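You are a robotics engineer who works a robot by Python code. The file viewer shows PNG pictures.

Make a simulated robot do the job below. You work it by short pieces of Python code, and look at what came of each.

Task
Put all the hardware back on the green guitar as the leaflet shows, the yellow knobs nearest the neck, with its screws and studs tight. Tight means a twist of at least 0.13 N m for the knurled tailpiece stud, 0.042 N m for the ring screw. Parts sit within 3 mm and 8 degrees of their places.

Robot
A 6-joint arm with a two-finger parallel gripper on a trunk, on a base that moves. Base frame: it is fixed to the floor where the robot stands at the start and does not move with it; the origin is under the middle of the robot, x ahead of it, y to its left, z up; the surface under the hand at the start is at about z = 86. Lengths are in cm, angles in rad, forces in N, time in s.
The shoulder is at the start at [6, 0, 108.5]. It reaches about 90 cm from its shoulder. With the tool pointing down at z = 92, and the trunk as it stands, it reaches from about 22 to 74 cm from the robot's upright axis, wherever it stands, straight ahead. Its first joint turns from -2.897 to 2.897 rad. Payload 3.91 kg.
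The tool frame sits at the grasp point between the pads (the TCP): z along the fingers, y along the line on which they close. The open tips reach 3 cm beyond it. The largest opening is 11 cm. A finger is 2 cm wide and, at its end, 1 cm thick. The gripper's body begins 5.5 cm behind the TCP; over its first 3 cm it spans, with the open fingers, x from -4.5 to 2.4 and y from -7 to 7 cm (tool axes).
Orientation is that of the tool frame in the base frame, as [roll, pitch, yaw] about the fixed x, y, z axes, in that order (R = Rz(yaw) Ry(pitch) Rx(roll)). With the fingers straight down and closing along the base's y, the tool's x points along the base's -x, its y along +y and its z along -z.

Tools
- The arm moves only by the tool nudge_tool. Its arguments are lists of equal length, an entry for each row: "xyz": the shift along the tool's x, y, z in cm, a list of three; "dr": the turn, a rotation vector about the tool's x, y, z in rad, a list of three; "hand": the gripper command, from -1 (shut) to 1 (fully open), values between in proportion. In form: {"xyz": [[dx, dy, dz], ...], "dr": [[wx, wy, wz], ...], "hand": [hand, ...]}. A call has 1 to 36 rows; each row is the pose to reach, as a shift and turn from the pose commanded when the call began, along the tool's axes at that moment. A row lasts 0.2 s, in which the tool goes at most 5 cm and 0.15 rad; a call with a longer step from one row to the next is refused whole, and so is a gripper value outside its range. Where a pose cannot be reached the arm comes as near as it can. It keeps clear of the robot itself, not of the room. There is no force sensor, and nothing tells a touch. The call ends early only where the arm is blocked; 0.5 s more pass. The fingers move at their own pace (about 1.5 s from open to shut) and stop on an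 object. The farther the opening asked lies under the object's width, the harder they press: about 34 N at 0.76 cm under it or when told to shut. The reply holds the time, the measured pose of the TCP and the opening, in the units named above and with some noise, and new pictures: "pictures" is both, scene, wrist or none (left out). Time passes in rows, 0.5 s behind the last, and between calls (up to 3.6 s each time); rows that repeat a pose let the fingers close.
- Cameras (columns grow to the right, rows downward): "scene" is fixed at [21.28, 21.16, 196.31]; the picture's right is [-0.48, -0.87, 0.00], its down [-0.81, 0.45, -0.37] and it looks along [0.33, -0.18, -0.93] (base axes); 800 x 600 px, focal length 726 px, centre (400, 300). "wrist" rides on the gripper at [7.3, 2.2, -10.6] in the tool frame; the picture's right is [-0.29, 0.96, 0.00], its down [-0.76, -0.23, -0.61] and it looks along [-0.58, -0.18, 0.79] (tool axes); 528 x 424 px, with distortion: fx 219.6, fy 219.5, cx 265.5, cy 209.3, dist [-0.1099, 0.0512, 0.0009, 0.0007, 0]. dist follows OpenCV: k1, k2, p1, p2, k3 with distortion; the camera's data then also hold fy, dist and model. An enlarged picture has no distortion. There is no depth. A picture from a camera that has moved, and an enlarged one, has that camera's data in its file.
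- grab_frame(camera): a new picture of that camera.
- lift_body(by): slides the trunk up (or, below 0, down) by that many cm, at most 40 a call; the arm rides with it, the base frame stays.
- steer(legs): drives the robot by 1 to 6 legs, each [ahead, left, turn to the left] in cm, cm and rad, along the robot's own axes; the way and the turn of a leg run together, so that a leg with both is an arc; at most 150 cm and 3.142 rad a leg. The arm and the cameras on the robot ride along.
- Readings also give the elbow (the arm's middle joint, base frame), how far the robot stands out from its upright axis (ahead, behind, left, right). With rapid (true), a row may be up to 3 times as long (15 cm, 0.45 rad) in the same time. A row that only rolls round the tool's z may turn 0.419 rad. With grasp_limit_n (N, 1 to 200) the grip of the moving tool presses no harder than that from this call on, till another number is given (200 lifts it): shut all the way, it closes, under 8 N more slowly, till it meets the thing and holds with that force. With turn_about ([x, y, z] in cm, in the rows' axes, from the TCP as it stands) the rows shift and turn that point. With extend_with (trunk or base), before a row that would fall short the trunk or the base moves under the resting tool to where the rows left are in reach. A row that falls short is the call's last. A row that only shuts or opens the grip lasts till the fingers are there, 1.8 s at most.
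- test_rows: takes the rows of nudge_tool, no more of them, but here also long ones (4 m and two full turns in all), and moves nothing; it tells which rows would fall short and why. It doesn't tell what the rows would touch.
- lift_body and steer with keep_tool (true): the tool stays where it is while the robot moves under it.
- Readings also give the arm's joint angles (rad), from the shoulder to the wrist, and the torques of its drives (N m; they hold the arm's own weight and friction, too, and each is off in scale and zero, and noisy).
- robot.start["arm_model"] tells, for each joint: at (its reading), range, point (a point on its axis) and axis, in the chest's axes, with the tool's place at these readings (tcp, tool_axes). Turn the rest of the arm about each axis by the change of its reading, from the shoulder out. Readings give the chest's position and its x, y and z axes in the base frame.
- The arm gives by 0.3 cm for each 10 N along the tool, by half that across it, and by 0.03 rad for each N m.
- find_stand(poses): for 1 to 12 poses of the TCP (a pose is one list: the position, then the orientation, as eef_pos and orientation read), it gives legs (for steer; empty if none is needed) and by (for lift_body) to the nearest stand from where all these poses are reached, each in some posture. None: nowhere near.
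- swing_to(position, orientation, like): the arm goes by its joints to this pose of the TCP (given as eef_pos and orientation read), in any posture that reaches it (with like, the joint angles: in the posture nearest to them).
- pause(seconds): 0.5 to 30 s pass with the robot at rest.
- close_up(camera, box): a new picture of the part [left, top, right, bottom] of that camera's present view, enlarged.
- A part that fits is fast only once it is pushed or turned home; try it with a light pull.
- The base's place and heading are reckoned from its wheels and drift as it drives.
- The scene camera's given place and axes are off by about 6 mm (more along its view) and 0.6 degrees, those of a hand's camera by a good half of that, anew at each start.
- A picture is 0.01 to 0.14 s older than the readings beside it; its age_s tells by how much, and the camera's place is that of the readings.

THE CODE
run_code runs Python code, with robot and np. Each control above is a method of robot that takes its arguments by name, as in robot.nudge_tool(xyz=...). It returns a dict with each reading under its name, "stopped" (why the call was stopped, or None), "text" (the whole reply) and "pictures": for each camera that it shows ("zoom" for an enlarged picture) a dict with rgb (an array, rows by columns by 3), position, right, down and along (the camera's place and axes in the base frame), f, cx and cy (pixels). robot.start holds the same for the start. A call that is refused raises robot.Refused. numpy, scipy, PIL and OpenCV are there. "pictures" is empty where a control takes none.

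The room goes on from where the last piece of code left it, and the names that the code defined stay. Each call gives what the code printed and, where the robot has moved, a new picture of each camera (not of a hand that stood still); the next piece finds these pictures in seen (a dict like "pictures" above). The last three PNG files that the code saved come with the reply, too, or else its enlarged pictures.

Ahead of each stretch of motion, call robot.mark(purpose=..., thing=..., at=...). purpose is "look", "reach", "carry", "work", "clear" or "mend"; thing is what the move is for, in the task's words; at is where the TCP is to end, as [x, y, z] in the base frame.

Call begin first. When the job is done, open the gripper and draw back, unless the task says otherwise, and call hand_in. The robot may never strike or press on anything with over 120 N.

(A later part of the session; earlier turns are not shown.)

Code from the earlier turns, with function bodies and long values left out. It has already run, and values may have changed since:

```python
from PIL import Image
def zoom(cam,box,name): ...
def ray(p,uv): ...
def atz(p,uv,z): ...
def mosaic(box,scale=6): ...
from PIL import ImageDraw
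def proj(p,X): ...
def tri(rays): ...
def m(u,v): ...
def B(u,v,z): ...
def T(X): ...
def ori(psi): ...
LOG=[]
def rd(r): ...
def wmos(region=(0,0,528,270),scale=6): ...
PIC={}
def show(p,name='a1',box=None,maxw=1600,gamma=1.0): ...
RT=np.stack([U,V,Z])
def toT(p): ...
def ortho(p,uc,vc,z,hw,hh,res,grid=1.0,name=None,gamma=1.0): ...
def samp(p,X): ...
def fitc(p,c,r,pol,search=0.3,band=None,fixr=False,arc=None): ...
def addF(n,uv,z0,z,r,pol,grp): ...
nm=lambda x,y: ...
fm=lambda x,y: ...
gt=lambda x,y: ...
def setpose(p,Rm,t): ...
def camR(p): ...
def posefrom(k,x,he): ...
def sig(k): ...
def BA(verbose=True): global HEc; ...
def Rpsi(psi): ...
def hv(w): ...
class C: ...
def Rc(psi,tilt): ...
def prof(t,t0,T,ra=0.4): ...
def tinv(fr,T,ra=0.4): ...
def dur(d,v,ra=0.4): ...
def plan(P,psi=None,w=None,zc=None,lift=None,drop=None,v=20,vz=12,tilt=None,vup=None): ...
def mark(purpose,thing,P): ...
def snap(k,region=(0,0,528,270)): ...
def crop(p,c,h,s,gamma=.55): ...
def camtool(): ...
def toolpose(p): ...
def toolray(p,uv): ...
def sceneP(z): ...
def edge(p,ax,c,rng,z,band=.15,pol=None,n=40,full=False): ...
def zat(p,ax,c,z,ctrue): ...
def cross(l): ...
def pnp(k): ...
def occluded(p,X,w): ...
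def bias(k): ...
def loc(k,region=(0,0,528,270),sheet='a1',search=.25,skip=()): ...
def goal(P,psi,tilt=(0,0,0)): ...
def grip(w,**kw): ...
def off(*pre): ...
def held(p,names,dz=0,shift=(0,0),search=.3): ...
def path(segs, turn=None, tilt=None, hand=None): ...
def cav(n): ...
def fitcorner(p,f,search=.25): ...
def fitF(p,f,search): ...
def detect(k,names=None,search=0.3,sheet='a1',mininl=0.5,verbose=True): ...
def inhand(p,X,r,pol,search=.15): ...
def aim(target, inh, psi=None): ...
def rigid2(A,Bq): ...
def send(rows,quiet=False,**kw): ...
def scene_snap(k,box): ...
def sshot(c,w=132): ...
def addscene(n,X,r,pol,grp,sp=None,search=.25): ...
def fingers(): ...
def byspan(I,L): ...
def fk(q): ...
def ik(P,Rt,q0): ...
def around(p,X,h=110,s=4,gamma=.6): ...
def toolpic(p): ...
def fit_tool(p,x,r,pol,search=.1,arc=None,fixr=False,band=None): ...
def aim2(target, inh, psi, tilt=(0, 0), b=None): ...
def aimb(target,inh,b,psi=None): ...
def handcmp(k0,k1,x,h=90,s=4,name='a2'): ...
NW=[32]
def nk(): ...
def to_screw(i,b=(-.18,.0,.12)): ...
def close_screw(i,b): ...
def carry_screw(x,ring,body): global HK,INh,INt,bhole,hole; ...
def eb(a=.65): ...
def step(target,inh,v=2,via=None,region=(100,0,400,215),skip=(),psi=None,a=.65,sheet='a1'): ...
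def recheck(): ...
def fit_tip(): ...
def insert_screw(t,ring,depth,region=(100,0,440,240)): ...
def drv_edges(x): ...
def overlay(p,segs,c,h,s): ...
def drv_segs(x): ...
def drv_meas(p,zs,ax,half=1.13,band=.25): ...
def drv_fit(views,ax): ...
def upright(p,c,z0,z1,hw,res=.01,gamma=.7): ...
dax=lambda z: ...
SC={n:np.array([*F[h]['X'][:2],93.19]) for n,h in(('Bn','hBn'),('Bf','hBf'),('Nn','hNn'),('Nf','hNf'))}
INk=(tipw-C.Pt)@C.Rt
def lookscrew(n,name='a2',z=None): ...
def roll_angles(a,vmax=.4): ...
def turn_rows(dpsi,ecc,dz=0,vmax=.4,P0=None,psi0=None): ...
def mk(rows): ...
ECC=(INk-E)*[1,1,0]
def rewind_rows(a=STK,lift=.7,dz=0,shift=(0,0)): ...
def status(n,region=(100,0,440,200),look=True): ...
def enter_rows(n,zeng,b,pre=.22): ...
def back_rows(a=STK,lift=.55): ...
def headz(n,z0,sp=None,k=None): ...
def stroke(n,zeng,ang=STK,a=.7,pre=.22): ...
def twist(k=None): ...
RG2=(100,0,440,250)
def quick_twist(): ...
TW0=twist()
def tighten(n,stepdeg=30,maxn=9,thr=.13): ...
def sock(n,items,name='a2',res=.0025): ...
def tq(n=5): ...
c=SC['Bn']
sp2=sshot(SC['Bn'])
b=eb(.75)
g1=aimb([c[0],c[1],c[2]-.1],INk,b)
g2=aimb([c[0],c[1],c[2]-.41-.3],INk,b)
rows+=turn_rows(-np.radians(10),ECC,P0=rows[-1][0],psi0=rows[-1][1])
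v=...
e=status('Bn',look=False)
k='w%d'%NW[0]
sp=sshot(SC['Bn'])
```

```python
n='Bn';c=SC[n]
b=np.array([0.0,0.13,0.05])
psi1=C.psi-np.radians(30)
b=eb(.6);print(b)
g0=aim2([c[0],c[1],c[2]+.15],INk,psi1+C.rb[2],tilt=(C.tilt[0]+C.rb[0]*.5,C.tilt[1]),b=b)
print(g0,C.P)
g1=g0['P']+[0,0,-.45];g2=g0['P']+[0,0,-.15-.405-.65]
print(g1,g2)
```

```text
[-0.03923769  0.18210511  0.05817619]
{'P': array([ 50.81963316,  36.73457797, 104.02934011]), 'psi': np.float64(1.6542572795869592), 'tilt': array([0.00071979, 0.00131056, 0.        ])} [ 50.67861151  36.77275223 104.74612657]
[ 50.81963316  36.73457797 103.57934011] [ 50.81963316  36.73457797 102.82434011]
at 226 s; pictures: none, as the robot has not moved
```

```python
mark('work','ring screw (bridge pickup, near side)',C.P+[0,0,-1.7])
rows=enter_rows(n,-.405,eb(.7),pre=.22)
r=send(rows)
e=status(n,look=False)
print(twist(),TW0)
```

```text
t 228.3 rows 9 eef [ 50.64  36.75 103.52] eef-cmd [-0.09  0.03  0.27] w 2.32 q7 -1.644 tq [0.15, -11.47, -0.49, -5.19, -0.4, -0.11, 0.09] stopped None
w80 19 marks, med 0.003 dx [ 0.081  0.006 -0.012] [-0.0006 -0.0001 -0.0024]
w80 TCP [ 50.754  36.882 103.524] psi 2.1787 tilt [0.0088 0.0013] | bias [0.024 0.166 0.273] [0.0067 0.001  0.0009]
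   tip [ 0.027  0.024 -0.414]
[-1.024  0.824 -0.811 -0.     0.     0.   ] [-0.919  0.902 -0.738  0.002  0.001  0.021]
at 228 s; pictures: scene, wrist, 2076_zoom.png, 2077_zoom.png, 2078_zoom.png
```

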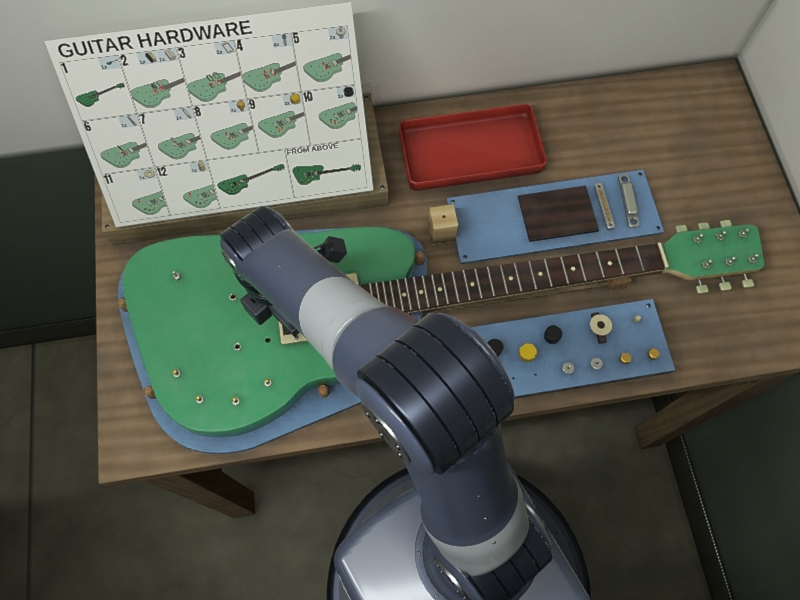

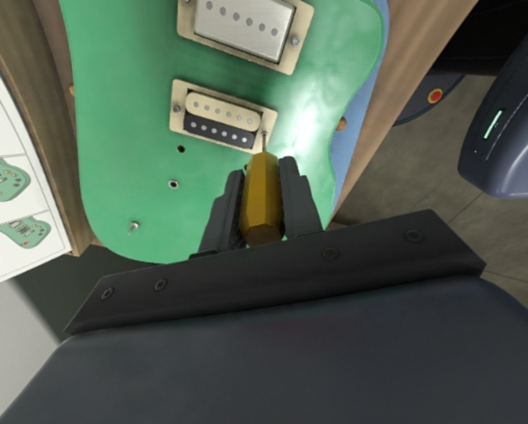

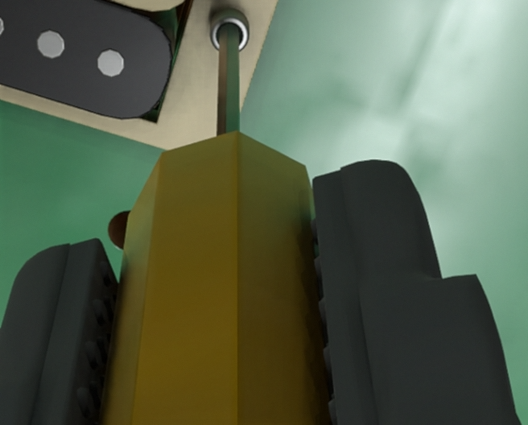

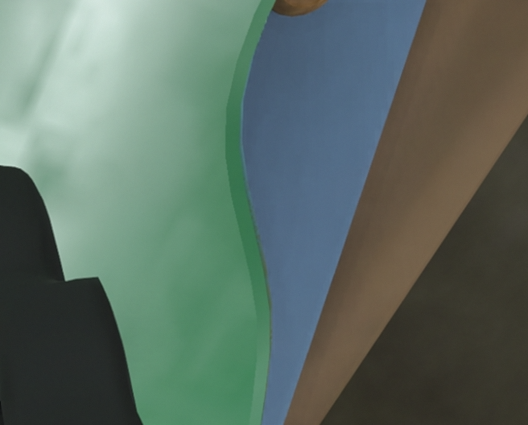

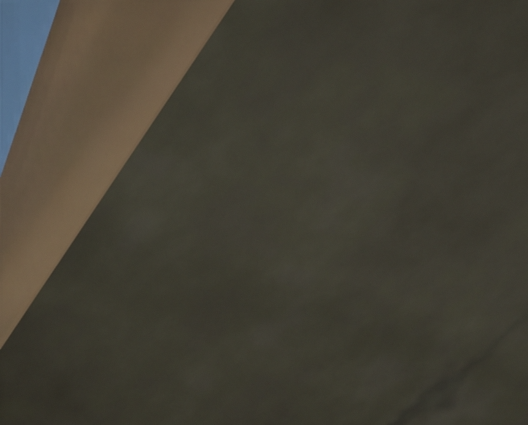

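```python
P1=C.P+[0,0,-.45]
rows=plan(P1,v=2)
rows+=turn_rows(-np.radians(45),ECC,dz=0,vmax=.2,P0=rows[-1][0],psi0=rows[-1][1])
r=send(rows)
e=status(n,region=RG2,look=False);print(twist(),TW0)
mark('clear','ring screw (bridge pickup, near side)',C.P+[0,0,2])
r=send(plan(C.P+[0,0,2.0],v=3))
e=status(n,look=False);k='w%d'%NW[0];sp=sshot(SC[n]);print(headz(n,92.9,sp))
sock('Bn',[(PIC['w79'],92.77,'w79'),(PIC[k],92.77,k),(sp,92.85,'scene')])
```

```text
t 230.6 rows 9 eef [ 50.69  36.73 103.52] eef-cmd [-0.15 -0.01  0.72] w 2.32 q7 -0.864 tq [0.46, -6.15, -0.32, -2.5, -0.58, 0.03, 0.08] stopped None
w81 20 marks, med 0.003 dx [ 0.094 -0.013 -0.034] [-0.0022 -0.0005  0.0059]
w81 TCP [ 50.782  36.834 103.527] psi 1.4022 tilt [ 0.0105 -0.0057] | bias [-0.052  0.088  0.726] [ 0.0084 -0.0061  0.0098]
   tip [ 0.038  0.005 -0.411]
[-0.918  0.903 -0.738  0.002  0.004  0.021] [-0.919  0.902 -0.738  0.002  0.001  0.021]
t 232.0 rows 6 eef [ 50.71  36.64 104.92] eef-cmd [-0.13 -0.1   0.12] w 2.32 q7 -0.852 tq [-0.27, -12.82, -0.59, -6.21, -0.02, 0.03, 0.03] stopped None
w82 20 marks, med 0.002 dx [-0.051 -0.061  0.04 ] [-0.      0.0002 -0.0006]
w82 TCP [ 50.823  36.787 104.847] psi 1.3930 tilt [ 0.0005 -0.0012] | bias [-0.011  0.041  0.045] [-0.0015 -0.0015  0.0006]
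   tip [ 0.03  -0.149  0.91 ]
[(92.888, np.float64(0.282), 1.0), (92.884, np.float64(0.285), 0.99), array([50.739, 36.834, 92.901])]
at 232 s; pictures: scene, wrist, a2.png
```

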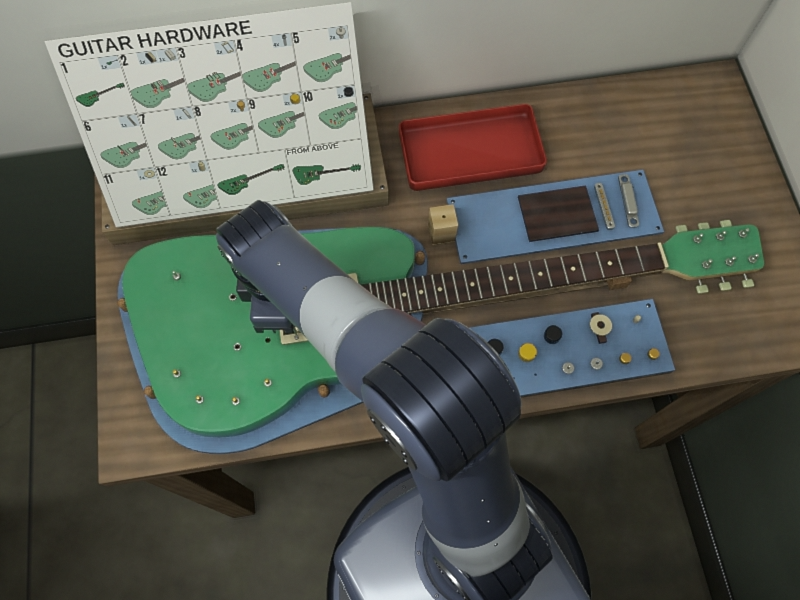

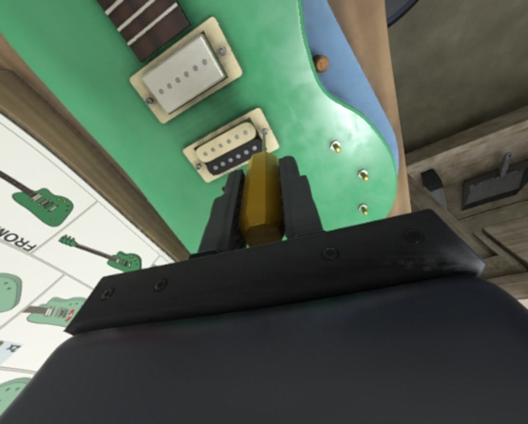

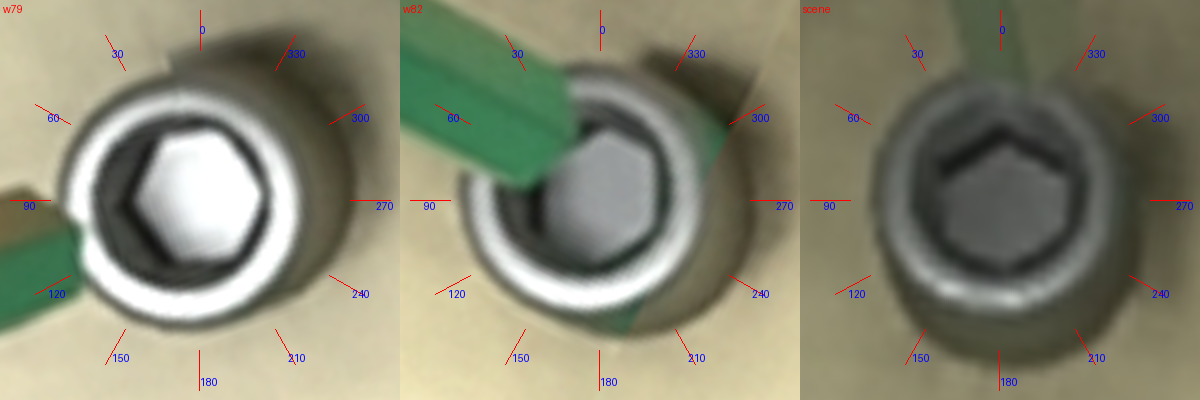

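```python
prev=None
for i,l in enumerate(LOG):
    q=l['joint angles'][6]
    if i>=55 and (prev is None or abs(q-prev)>.02 or 'cmd' in l): print(i,l['t'],q,'dq %.2f'%(q-prev),'T7',l['joint torques'][6],'T2',l['joint torques'][1],'w',l['grip_width'],None if 'cmd' not in l else (l['cmd'][0].round(2),round(float(l['cmd'][1]),3)),'zerr',None if 'cmd' not in l else round(float((RT@np.array(l['eef_pos']))[2]-l['cmd'][0][2]),2))
    prev=q
print({k:PIC[k]['reading']['t'] for k in PIC if k[0]=='w' and int(''.join(c for c in k[1:] if c.isdigit()) or 0)>=60})
```

```text
55 115.8 0.284 dq 0.00 T7 0.04 T2 -13.73 w 0.5 (array([51.36, 28.58, 96.14]), -0.002) zerr -0.06
56 116.4 0.286 dq 0.00 T7 0.08 T2 -13.48 w 2.0 (array([51.36, 28.58, 96.14]), -0.002) zerr -0.02
57 121.1 -1.307 dq -1.59 T7 0.07 T2 -19.98 w 3.81 (array([67.63, 10.72, 97.62]), 1.178) zerr -0.06
58 121.8 -1.306 dq 0.00 T7 0.01 T2 -19.35 w 2.32 (array([67.63, 10.72, 97.62]), 1.178) zerr -0.02
59 127.6 -2.751 dq -1.44 T7 0.0 T2 -12.93 w 2.32 (array([ 50.79,  36.76, 105.17]), 3.3) zerr 0.02
60 128.9 -2.733 dq 0.02 T7 0.01 T2 -13.09 w 2.32 (array([ 50.8 ,  36.67, 104.06]), 3.27) zerr 0.16
61 130.0 -2.73 dq 0.00 T7 0.06 T2 -10.65 w 2.32 (array([ 50.77,  36.73, 103.57]), 3.27) zerr 0.41
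62 132.6 -0.12 dq 2.61 T7 0.04 T2 -12.04 w 2.32 (array([ 51.01,  36.85, 103.57]), 0.652) zerr 0.41
63 134.9 2.896 dq 3.02 T7 0.06 T2 -11.39 w 2.32 (array([ 50.81,  36.66, 103.59]), -2.36) zerr 0.31
64 139.0 -2.342 dq -5.24 T7 0.08 T2 -10.04 w 2.32 (array([ 50.77,  36.79, 103.59]), 2.876) zerr 0.26
65 140.6 -2.344 dq -0.00 T7 0.02 T2 -10.34 w 2.32 (array([ 50.73,  36.72, 103.61]), 2.876) zerr 0.24
66 144.1 2.894 dq 5.24 T7 -0.01 T2 -11.01 w 2.32 (array([ 50.77,  36.59, 103.56]), -2.36) zerr 0.29
67 148.0 -2.337 dq -5.23 T7 0.08 T2 -14.02 w 2.32 (array([ 50.73,  36.72, 104.11]), 2.876) zerr -0.18
68 152.6 2.887 dq 5.22 T7 0.05 T2 -11.92 w 2.32 (array([ 50.72,  36.51, 103.53]), -2.36) zerr 0.03
69 156.3 -2.335 dq -5.22 T7 0.09 T2 -13.87 w 2.32 (array([ 50.68,  36.64, 104.13]), 2.876) zerr 0.04
70 160.9 2.896 dq 5.23 T7 0.04 T2 -12.15 w 2.32 (array([ 50.76,  36.62, 103.35]), -2.36) zerr 0.21
71 164.6 -2.337 dq -5.23 T7 0.09 T2 -13.99 w 2.32 (array([ 50.71,  36.75, 103.95]), 2.876) zerr 0.06
72 166.6 -1.997 dq 0.34 T7 0.07 T2 -11.81 w 2.32 (array([ 50.76,  36.79, 103.37]), 2.527) zerr 0.22
73 167.3 -1.461 dq 0.54 T7 0.0 T2 -11.43 w 2.32 (array([ 50.81,  36.84, 103.36]), 2.003) zerr 0.2
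74 168.3 -0.935 dq 0.53 T7 0.07 T2 -11.6 w 2.32 (array([ 50.88,  36.86, 103.36]), 1.48) zerr 0.25
75 169.1 -0.414 dq 0.52 T7 0.05 T2 -11.87 w 2.32 (array([ 50.95,  36.84, 103.35]), 0.956) zerr 0.25
76 169.9 0.103 dq 0.52 T7 0.0 T2 -11.79 w 2.32 (array([ 51.  ,  36.79, 103.35]), 0.433) zerr 0.16
77 170.9 0.623 dq 0.52 T7 0.06 T2 -11.96 w 2.32 (array([ 51.02,  36.72, 103.34]), -0.091) zerr 0.09
78 171.6 1.145 dq 0.52 T7 0.06 T2 -12.38 w 2.32 (array([ 51.  ,  36.65, 103.34]), -0.615) zerr 0.05
79 172.4 1.674 dq 0.53 T7 0.06 T2 -11.75 w 2.32 (array([ 50.94,  36.6 , 103.33]), -1.138) zerr 0.06
80 173.1 2.187 dq 0.51 T7 0.06 T2 -11.9 w 2.32 (array([ 50.87,  36.58, 103.33]), -1.662) zerr 0.12
81 174.0 2.714 dq 0.53 T7 0.08 T2 -12.14 w 2.32 (array([ 50.8 ,  36.6 , 103.32]), -2.185) zerr 0.17
82 176.7 -0.414 dq -3.13 T7 0.04 T2 -13.93 w 2.32 (array([ 50.95,  36.84, 103.97]), 0.956) zerr -0.01
83 178.7 0.012 dq 0.43 T7 0.01 T2 -11.09 w 2.32 (array([ 50.97,  36.74, 103.22]), 0.52) zerr 0.36
84 179.5 0.525 dq 0.51 T7 0.1 T2 -10.83 w 2.32 (array([ 51.  ,  36.68, 103.21]), -0.004) zerr 0.32
85 180.4 1.056 dq 0.53 T7 0.02 T2 -10.97 w 2.32 (array([ 50.98,  36.6 , 103.21]), -0.527) zerr 0.37
86 181.3 1.578 dq 0.52 T7 0.05 T2 -10.95 w 2.32 (array([ 50.93,  36.55, 103.2 ]), -1.051) zerr 0.37
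87 182.2 2.257 dq 0.68 T7 0.05 T2 -11.42 w 2.32 (array([ 50.84,  36.53, 103.2 ]), -1.732) zerr 0.43
88 183.0 2.946 dq 0.69 T7 0.08 T2 -11.61 w 2.32 (array([ 50.76,  36.57, 103.2 ]), -2.412) zerr 0.41
89 186.9 -2.279 dq -5.22 T7 -0.03 T2 -12.56 w 2.32 (array([ 50.72,  36.7 , 104.4 ]), 2.824) zerr 0.16
90 188.9 -2.686 dq -0.41 T7 -0.02 T2 -10.81 w 2.32 (array([ 50.68,  36.7 , 103.13]), 3.225) zerr 0.3
95 191.9 -2.548 dq 0.14 T7 0.0 T2 -10.96 w 2.32 (array([ 50.67,  36.72, 103.13]), 3.085) zerr 0.29
101 195.5 -2.407 dq 0.14 T7 0.13 T2 -11.67 w 2.32 (array([ 50.67,  36.74, 103.13]), 2.946) zerr 0.39
107 199.2 -2.262 dq 0.14 T7 0.05 T2 -10.82 w 2.32 (array([ 50.68,  36.76, 103.13]), 2.806) zerr 0.4
113 202.7 -2.124 dq 0.14 T7 0.01 T2 -11.32 w 2.32 (array([ 50.69,  36.78, 103.13]), 2.667) zerr 0.4
119 206.4 -2.124 dq -0.00 T7 0.0 T2 -14.0 w 2.32 (array([ 50.69,  36.78, 104.73]), 2.667) zerr 0.07
120 209.1 -1.946 dq 0.18 T7 0.12 T2 -9.06 w 2.32 (array([ 50.65,  36.74, 103.15]), 2.492) zerr 0.42
130 214.8 -1.794 dq 0.15 T7 0.09 T2 -10.45 w 2.32 (array([ 50.66,  36.76, 103.15]), 2.335) zerr 0.42
140 220.3 -1.637 dq 0.15 T7 0.08 T2 -10.27 w 2.32 (array([ 50.68,  36.77, 103.15]), 2.178) zerr 0.42
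150 226.3 -1.637 dq 0.00 T7 0.02 T2 -13.29 w 2.32 (array([ 50.68,  36.77, 104.75]), 2.178) zerr 0.1
151 228.3 -1.644 dq -0.01 T7 0.09 T2 -11.47 w 2.32 (array([ 50.73,  36.72, 103.25]), 2.178) zerr 0.27
152 230.6 -0.864 dq 0.78 T7 0.08 T2 -6.15 w 2.32 (array([ 50.83,  36.75, 102.8 ]), 1.392) zerr 0.72
153 232.0 -0.852 dq 0.01 T7 0.03 T2 -12.82 w 2.32 (array([ 50.83,  36.75, 104.8 ]), 1.392) zerr 0.12
{'w220': 56.1, 'w221': 57.1, 'w60': 140.6, 'w61': 144.1, 'w62': 148.0, 'w63': 152.6, 'w64': 156.3, 'w65': 160.9, 'w66': 164.6, 'w67': 166.6, 'w68': 174.0, 'w69': 176.7, 'w70': 178.7, 'w71': 181.3, 'w72': 183.0, 'w73': 186.9, 'w74': 188.9, 'w75': 205.2, 'w76': 206.4, 'w77': 209.1, 'w78': 225.1, 'w79': 226.3, 'w80': 228.3, 'w81': 230.6, 'w82': 232.0}
at 232 s; pictures: none, as the robot has not moved
```

```python
items=[]
for k,z in [('w58',93.05),('w62',92.93),('w64',92.87),('w66',92.8),('w69',92.77),('w73',92.77),('w76',92.77),('w79',92.77)]:
    if k in PIC:
        try: h=headz('Bn',z+.13,k=k)
        except Exception as ex: h=str(ex)
        print(k,PIC[k]['reading']['t'],h);items.append((PIC[k],z,k))
sock('Bn',items)
# head heights of the loose screws and the seated one
ims=[]
for n_ in ['Bn','Bf','Nn','Nf']:
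    p=PIC['w82'];c=SC[n_]
    ims.append(upright(p,c[0],c[1],92.8,.7,.7,.004) if False else ortho(p,c[0],c[1],92.523,.8,.8,.004,grid=.2,gamma=.8))
Image.fromarray(np.hstack(ims)).save('a3.png')
```

```text
w58 134.9 [(93.123, np.float64(0.279), 0.87)]
w62 148.0 [(93.072, np.float64(0.28), 0.7)]
w64 156.3 [(93.031, np.float64(0.287), 0.72)]
w66 164.6 [(92.978, np.float64(0.284), 0.91)]
w69 176.7 [(92.862, np.float64(0.282), 0.74)]
w73 186.9 [(92.915, np.float64(0.284), 1.0)]
w76 206.4 [(92.927, np.float64(0.282), 1.0)]
w79 226.3 [(92.912, np.float64(0.281), 1.0)]
at 232 s; pictures: a2.png, a3.png
```

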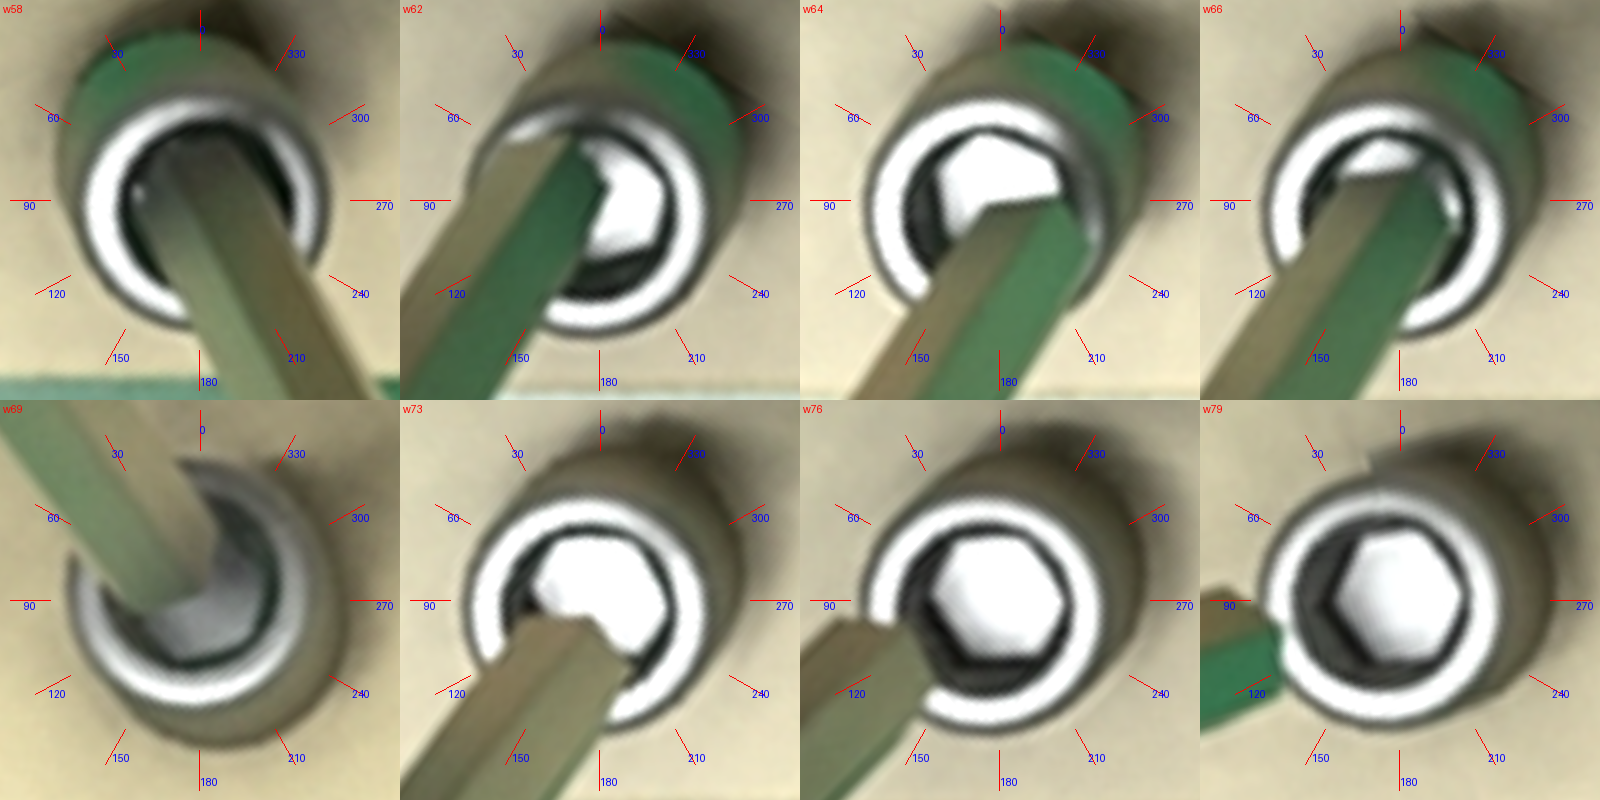

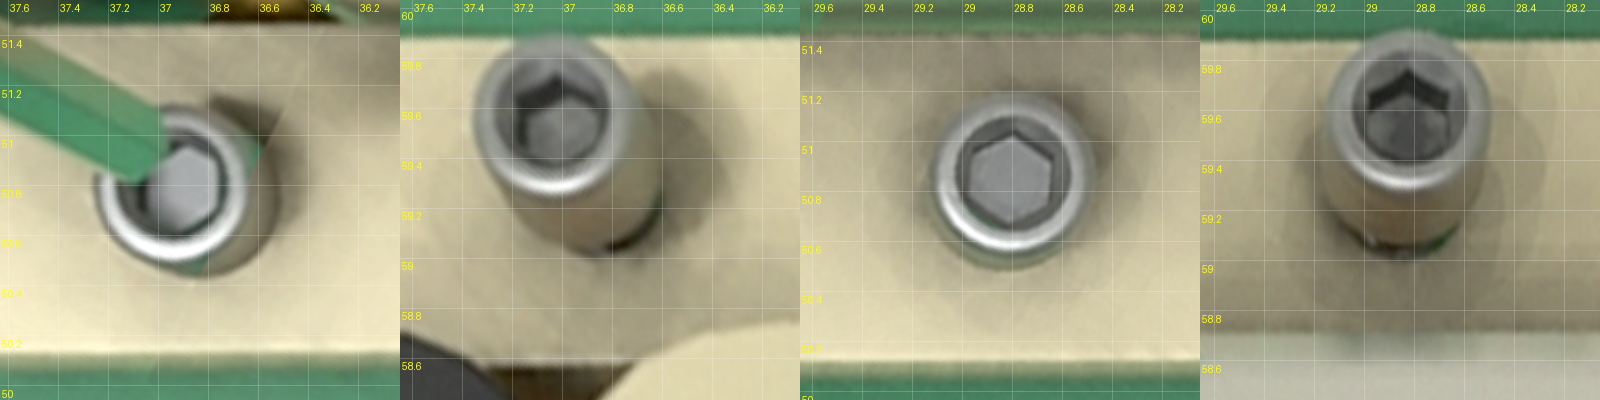

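```python
mark('work','ring screw (bridge pickup, near side)',C.P+[0,0,-1.7])
r=send(enter_rows(n,-.41,eb(.7),pre=.2))
e=status(n,look=False)
if np.hypot(*e[:2])<.08 and e[2]<-.35:
    rows=plan(C.P+[0,0,-.72],v=2.5)
    rows+=turn_rows(-np.radians(90),ECC,dz=0,vmax=.25,P0=rows[-1][0],psi0=rows[-1][1])
    r=send(rows);print(tq(4))
    e=status(n,region=RG2,look=False);print(twist(),TW0)
```

```text
t 233.9 rows 9 eef [ 50.82  36.84 103.68] eef-cmd [-0.02 -0.02  0.4 ] w 2.32 q7 -0.852 tq [0.44, -11.15, -0.27, -5.36, -0.1, -0.05, 0.01] stopped None
w83 20 marks, med 0.002 dx [ 0.105 -0.034 -0.088] [-0.0004 -0.0005 -0.0007]
w83 TCP [ 50.825  36.914 103.632] psi 1.3934 tilt [ 0.0021 -0.0017] | bias [-0.014  0.056  0.348] [ 0.     -0.0021  0.001 ]
   tip [ 0.038 -0.004 -0.306]
at 234 s; pictures: scene, wrist, 2135_zoom.png, 2136_zoom.png, 2137_zoom.png
```

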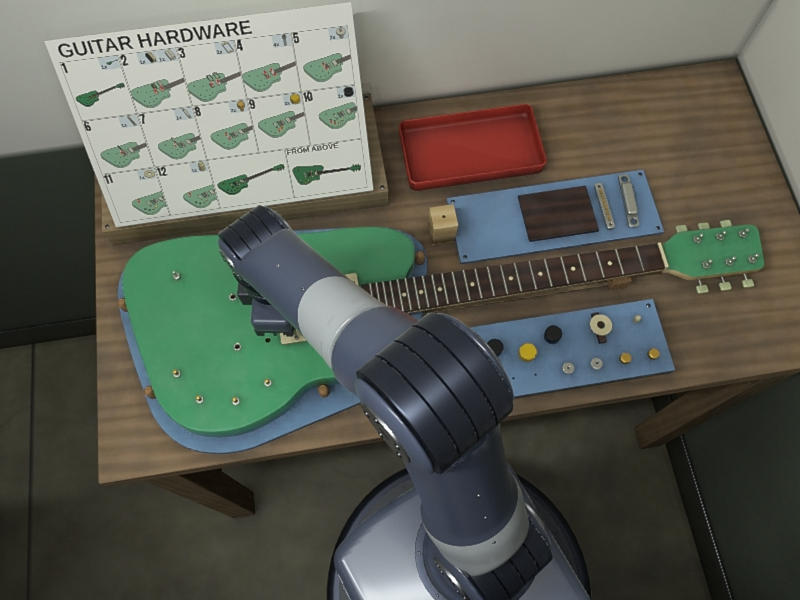

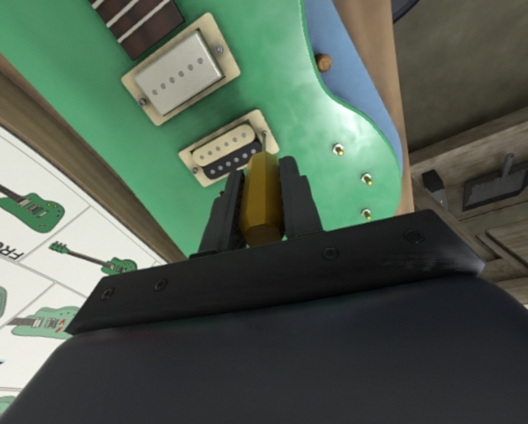

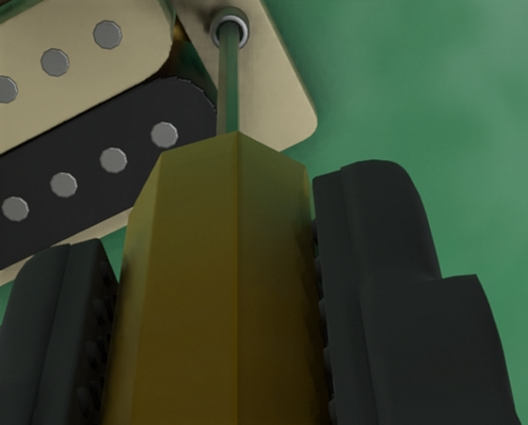

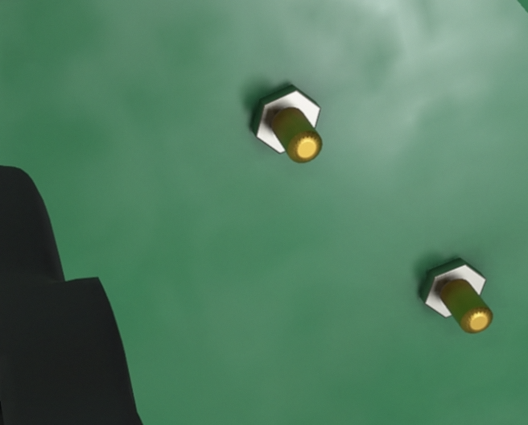

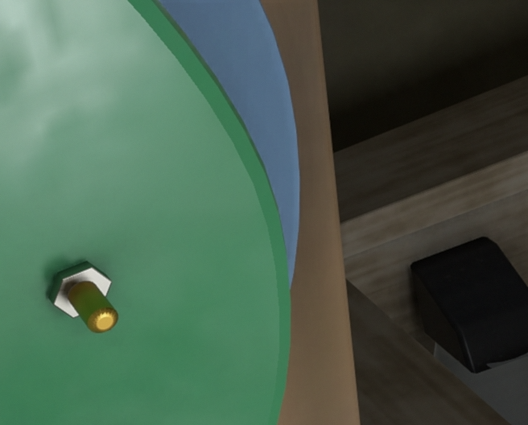

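```python
rows=turn_rows(-np.radians(20),ECC,dz=-.7,vmax=.15,P0=C.P+[-.02,0,0])
rows+=turn_rows(-np.radians(80),ECC,dz=0,vmax=.25,P0=rows[-1][0],psi0=rows[-1][1])
r=send(rows);print(tq(3))
e=status(n,region=RG2,look=False);print(twist(),TW0)
```

```text
t 236.9 rows 12 eef [ 50.82  36.71 103.52] eef-cmd [-0.12  0.03  0.94] w 2.32 q7 0.892 tq [-0.38, -6.26, -0.62, -1.61, 0.1, -0.24, 0.14] stopped None
[0.14 0.06 0.04]
w84 12 marks, med 0.004 dx [ 0.072 -0.081 -0.093] [-0.      0.0002  0.0021]
w84 TCP [ 50.796  36.739 103.489] psi -0.3521 tilt [-0.0014 -0.006 ] | bias [-0.141  0.06   0.906] [-0.0035 -0.0063  0.0007]
   tip [ 0.021 -0.034 -0.448]
[-0.905  0.897 -0.746  0.006  0.004  0.024] [-0.919  0.902 -0.738  0.002  0.001  0.021]
at 238 s; pictures: scene, wrist, 2160_zoom.png, 2161_zoom.png, 2162_zoom.png
```

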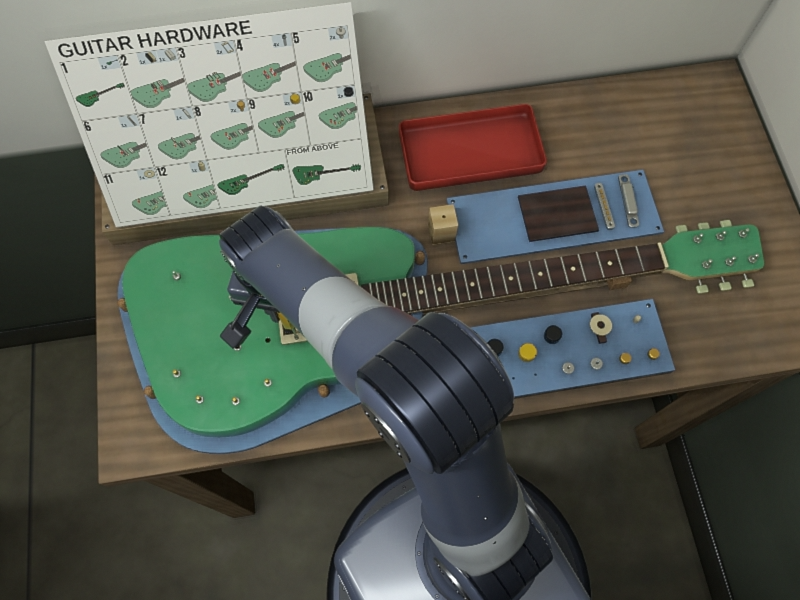

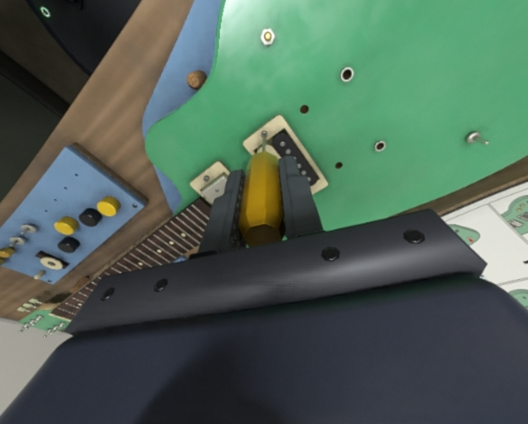

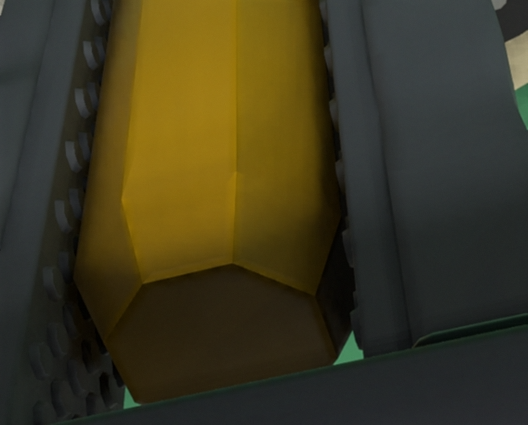

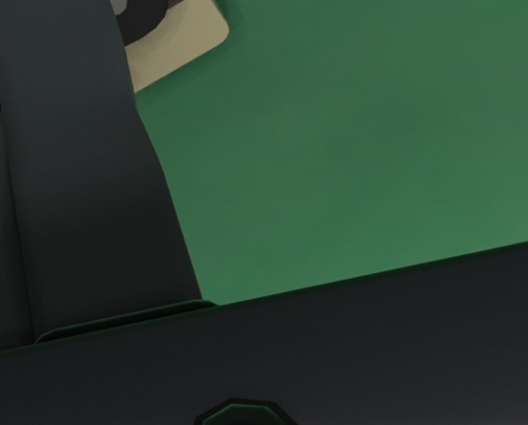

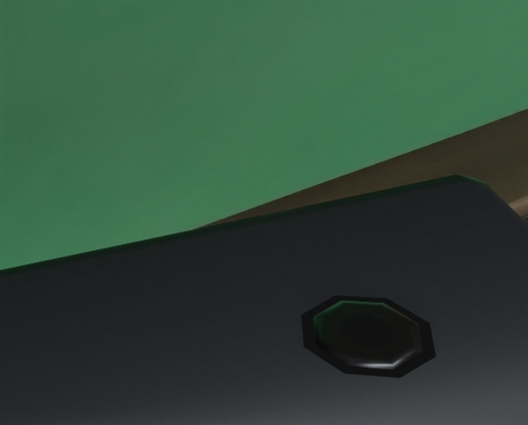

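```python
mark('clear','ring screw (bridge pickup, near side)',C.P+[0,0,2.3])
r=send(plan(C.P+[0,0,2.3],v=3.5))
e=status(n,region=RG2,look=False);print(twist());k='w%d'%NW[0];sp=sshot(SC[n]);print(headz(n,92.9,sp))
sock('Bn',[(PIC['w82'],92.77,'w82'),(PIC[k],92.77,k),(sp,92.85,'scene')])
```

```text
t 239.3 rows 6 eef [ 50.93  36.69 105.04] eef-cmd [-0.    0.01  0.16] w 2.32 q7 0.894 tq [-0.28, -14.11, -0.24, -6.13, -0.02, 0.09, 0.07] stopped None
w85 13 marks, med 0.004 dx [ 0.014 -0.129 -0.074] [-0.0007  0.0004 -0.0003]
w85 TCP [ 50.831  36.781 104.954] psi -0.3526 tilt [-0.0013 -0.0019] | bias [-0.107  0.102  0.071] [-0.0034 -0.0023  0.0003]
   tip [0.013 0.01  1.016]
[-0.905  0.899 -0.743  0.006  0.128  0.023]
[(92.864, np.float64(0.282), 0.92), (92.88, np.float64(0.284), 0.97), array([50.744, 36.837, 92.875])]
at 239 s; pictures: scene, wrist, a2.png
```

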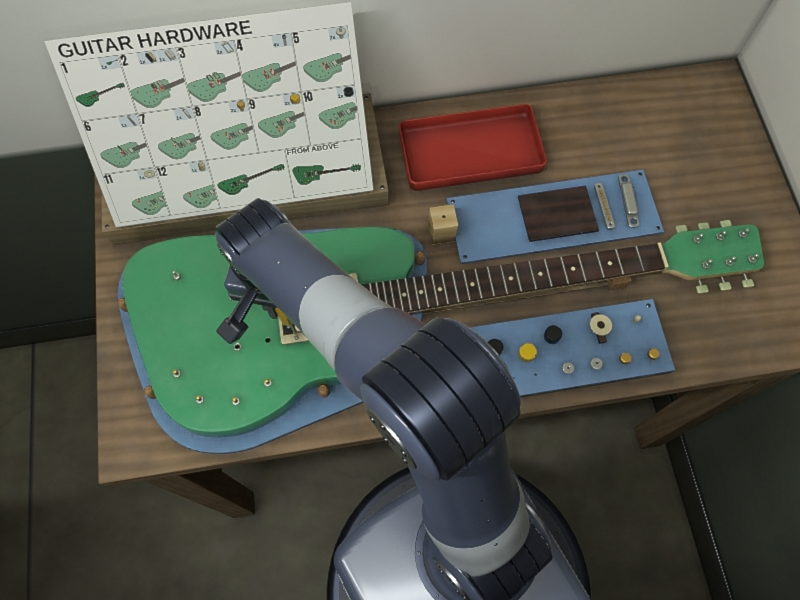

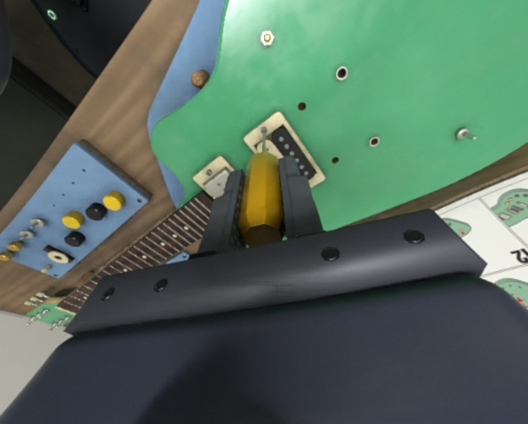

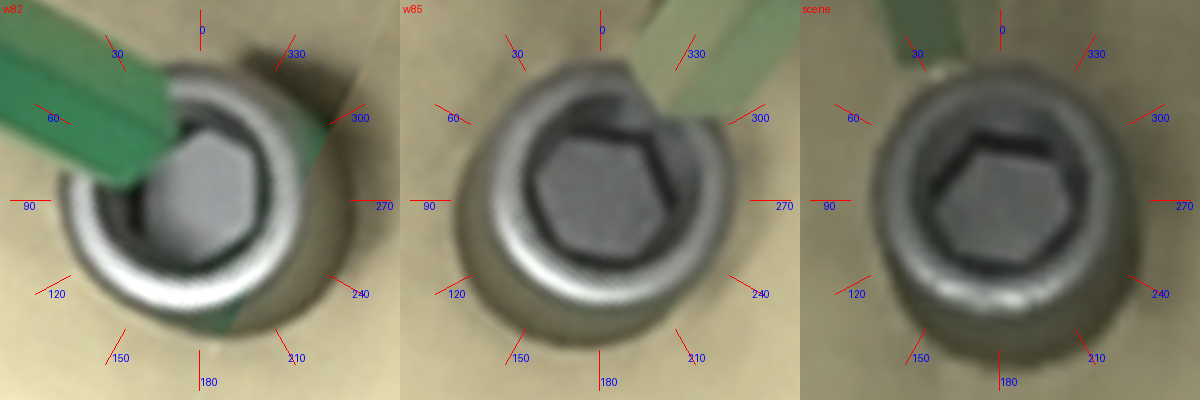

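```python
mark('work','ring screw (bridge pickup, near side)',C.P+[0,0,-1.5])
rows=plan(C.P+[0,0,-1.6],v=2.5)
rows+=turn_rows(-np.radians(30),ECC,dz=-.7,vmax=.15,P0=rows[-1][0],psi0=rows[-1][1])
r=send(rows)
e=status(n,look=False)
if e[2]<-.38:
    for i in range(2):
        if LOG[-1]['joint torques'][6]>.25: break
        r=send(turn_rows(-np.radians(30),ECC,vmax=.25))
    e=status(n,region=RG2,look=False);print(twist())
```

```text
t 242.0 rows 12 eef [ 50.93  36.69 103.4 ] eef-cmd [0.03 0.07 0.82] w 2.32 q7 1.401 tq [-0.14, -4.32, -0.48, -1.83, 0.03, -0.65, 0.13] stopped None
w86 13 marks, med 0.006 dx [-0.081 -0.091 -0.025] [-0.0005  0.0007  0.0029]
w86 TCP [ 50.819  36.719 103.527] psi -0.8683 tilt [-0.0018  0.0035] | bias [-0.081  0.102  0.944] [-0.0038  0.0031  0.0082]
   tip [-0.007 -0.021 -0.41 ]
t 243.3 rows 4 eef [ 50.76  36.42 103.43] eef-cmd [-0.07 -0.16  0.85] w 2.32 q7 1.929 tq [0.14, -4.92, -0.31, -1.61, 0.36, -0.52, 0.1] stopped None
t 244.4 rows 4 eef [ 50.65  36.59 103.54] eef-cmd [-0.11  0.01  0.96] w 2.32 q7 2.456 tq [0.48, -4.79, -0.41, -2.19, 0.22, -0.69, 0.09] stopped None
w87 23 marks, med 0.004 dx [-0.024 -0.05  -0.04 ] [ 0.0003 -0.0002  0.0017]
w87 TCP [ 50.685  36.744 103.516] psi -1.9202 tilt [-0.0013  0.004 ] | bias [-0.078  0.159  0.933] [-0.0034  0.0036  0.0034]
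   tip [-0.026 -0.011 -0.421]
[-0.904  0.896 -0.755  0.007  0.003 -0.001]
at 244 s; pictures: scene, wrist, 2225_zoom.png, 2226_zoom.png, 2227_zoom.png
```

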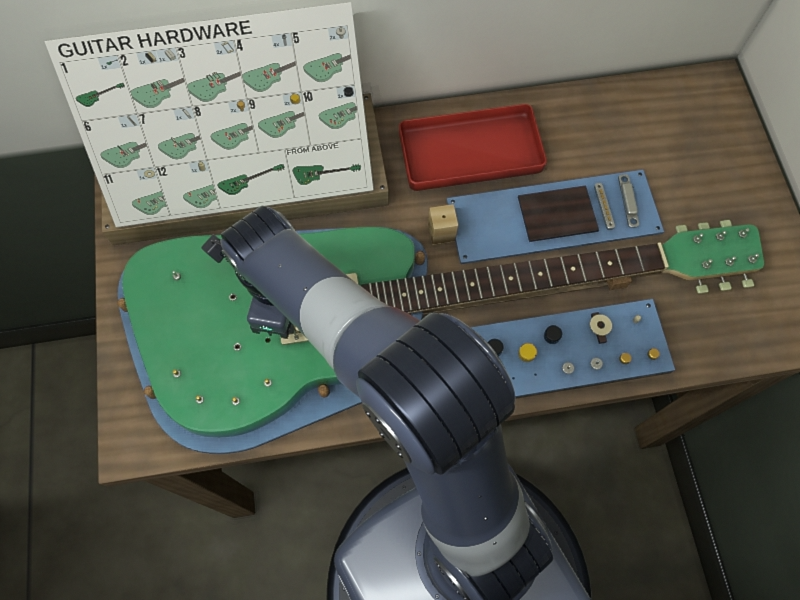

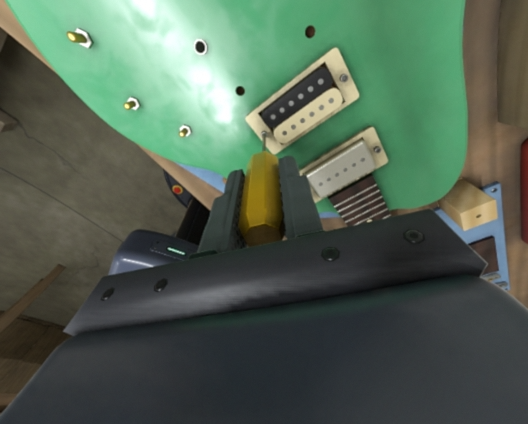

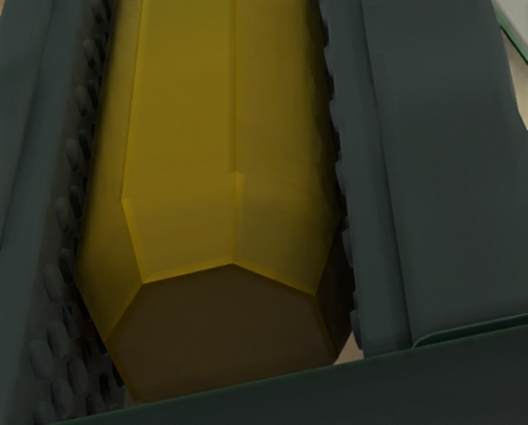

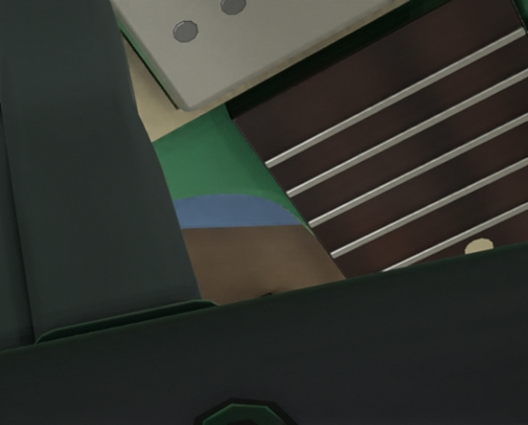

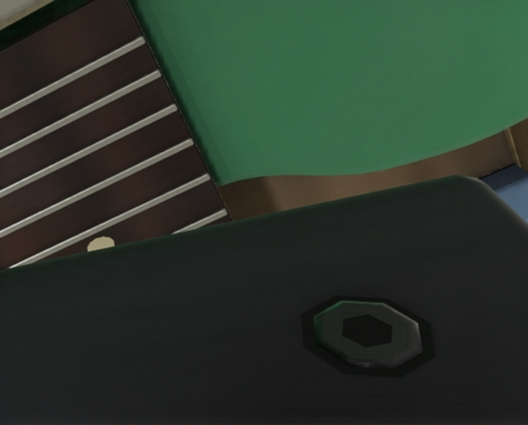

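```python
mark('clear','ring screw (bridge pickup, near side)',C.P+[0,0,2.5])
r=send(plan(C.P+[0,0,2.5],v=4))
e=status(n,region=RG2,look=False);k='w%d'%NW[0];sp=sshot(SC[n]);print(headz(n,92.9,sp))
sock('Bn',[(PIC['w85'],92.77,'w85'),(PIC[k],92.77,k),(sp,92.85,'scene')])
```

```text
t 246.1 rows 6 eef [ 50.71  36.53 105.26] eef-cmd [-0.06 -0.06  0.18] w 2.32 q7 2.456 tq [0.21, -12.71, -0.46, -6.11, 0.02, -0.07, 0.04] stopped None
w88 23 marks, med 0.004 dx [ 0.02   0.035 -0.113] [ 0.0004 -0.0011 -0.001 ]
w88 TCP [ 50.693  36.74  105.264] psi -1.9249 tilt [0.0015 0.0014] | bias [-0.07   0.155  0.181] [-0.0005  0.0011 -0.0013]
   tip [0.01  0.015 1.327]
[(92.896, np.float64(0.28), 1.0), (92.838, np.float64(0.285), 1.0), array([50.732, 36.828, 92.866])]
at 246 s; pictures: scene, wrist, a2.png
```

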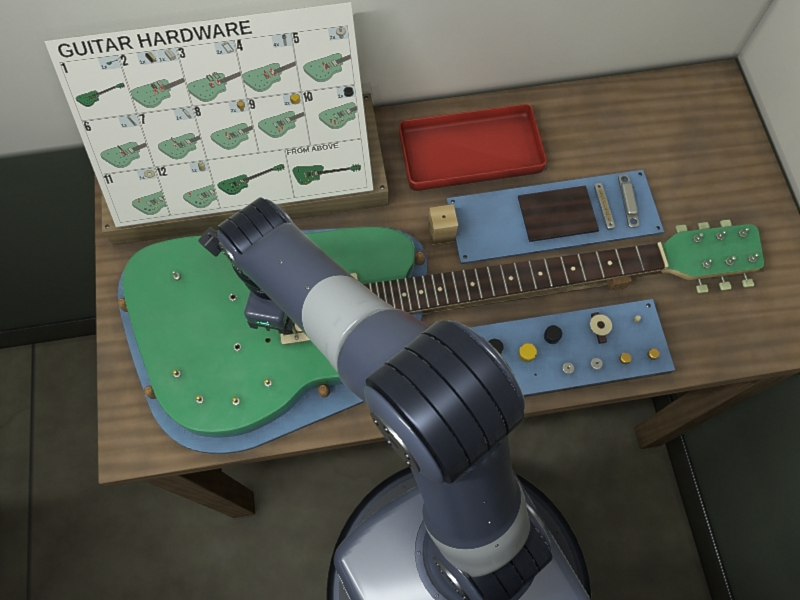

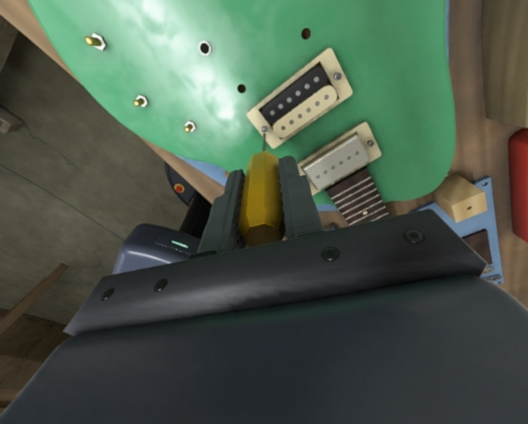

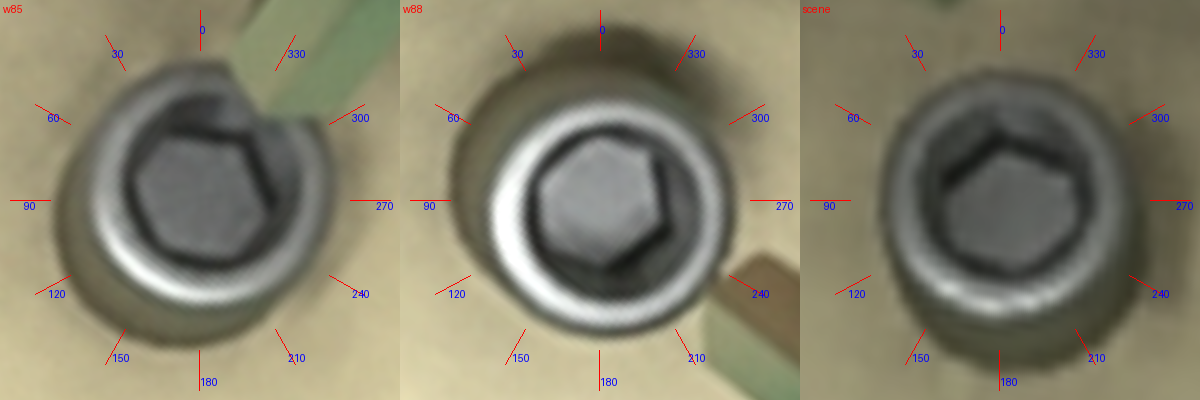

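```python
def headprof(p,n_,name=None):
    c=SC[n_]
    im,raw,s,zz,nn=upright(p,c,91.6,93.9,.6,res=.004,gamma=.8)
    d=c-p['position'];t=np.hypot(*d[:2])/-d[2]
    return im,raw,s,zz,t
ims=[]
for k,n_ in [('w88','Bn'),('w88','Bf'),('w85','Bn'),('w85','Nn'),('w82','Bf'),('w82','Nf')]:
    p=PIC[k];c=SC[n_]
    # near-side wall: sample the vertical line on the head's surface nearest the camera
    d=p['position']-c;d[2]=0;d/=np.linalg.norm(d);nn=np.array([-d[1],d[0],0])
    s=np.arange(-.45,.45,.0035);zz=np.arange(93.6,91.9,-.0035)
    off_=np.sqrt(np.clip(.282**2-s**2,0,None))
    X=np.array([c[0],c[1],0])+s[None,:,None]*nn+off_[None,:,None]*d+zz[:,None,None]*np.array([0,0,1.])
    im=Image.fromarray((255*(np.clip(samp(p,X),0,255)/255)**.7).astype(np.uint8));dr=ImageDraw.Draw(im,'RGBA')
    for z in np.arange(92.0,93.6,.1): dr.line([0,(93.6-z)/.0035,25,(93.6-z)/.0035],fill=(255,0,0,255));dr.text((27,(93.6-z)/.0035-5),'%.1f'%z,fill=(255,0,0))
    dr.text((100,3),k+n_,fill=(255,0,0));ims.append(np.array(im))
Image.fromarray(np.hstack(ims)).save('a1.png')
```

```text
at 246 s; pictures: a1.png
```

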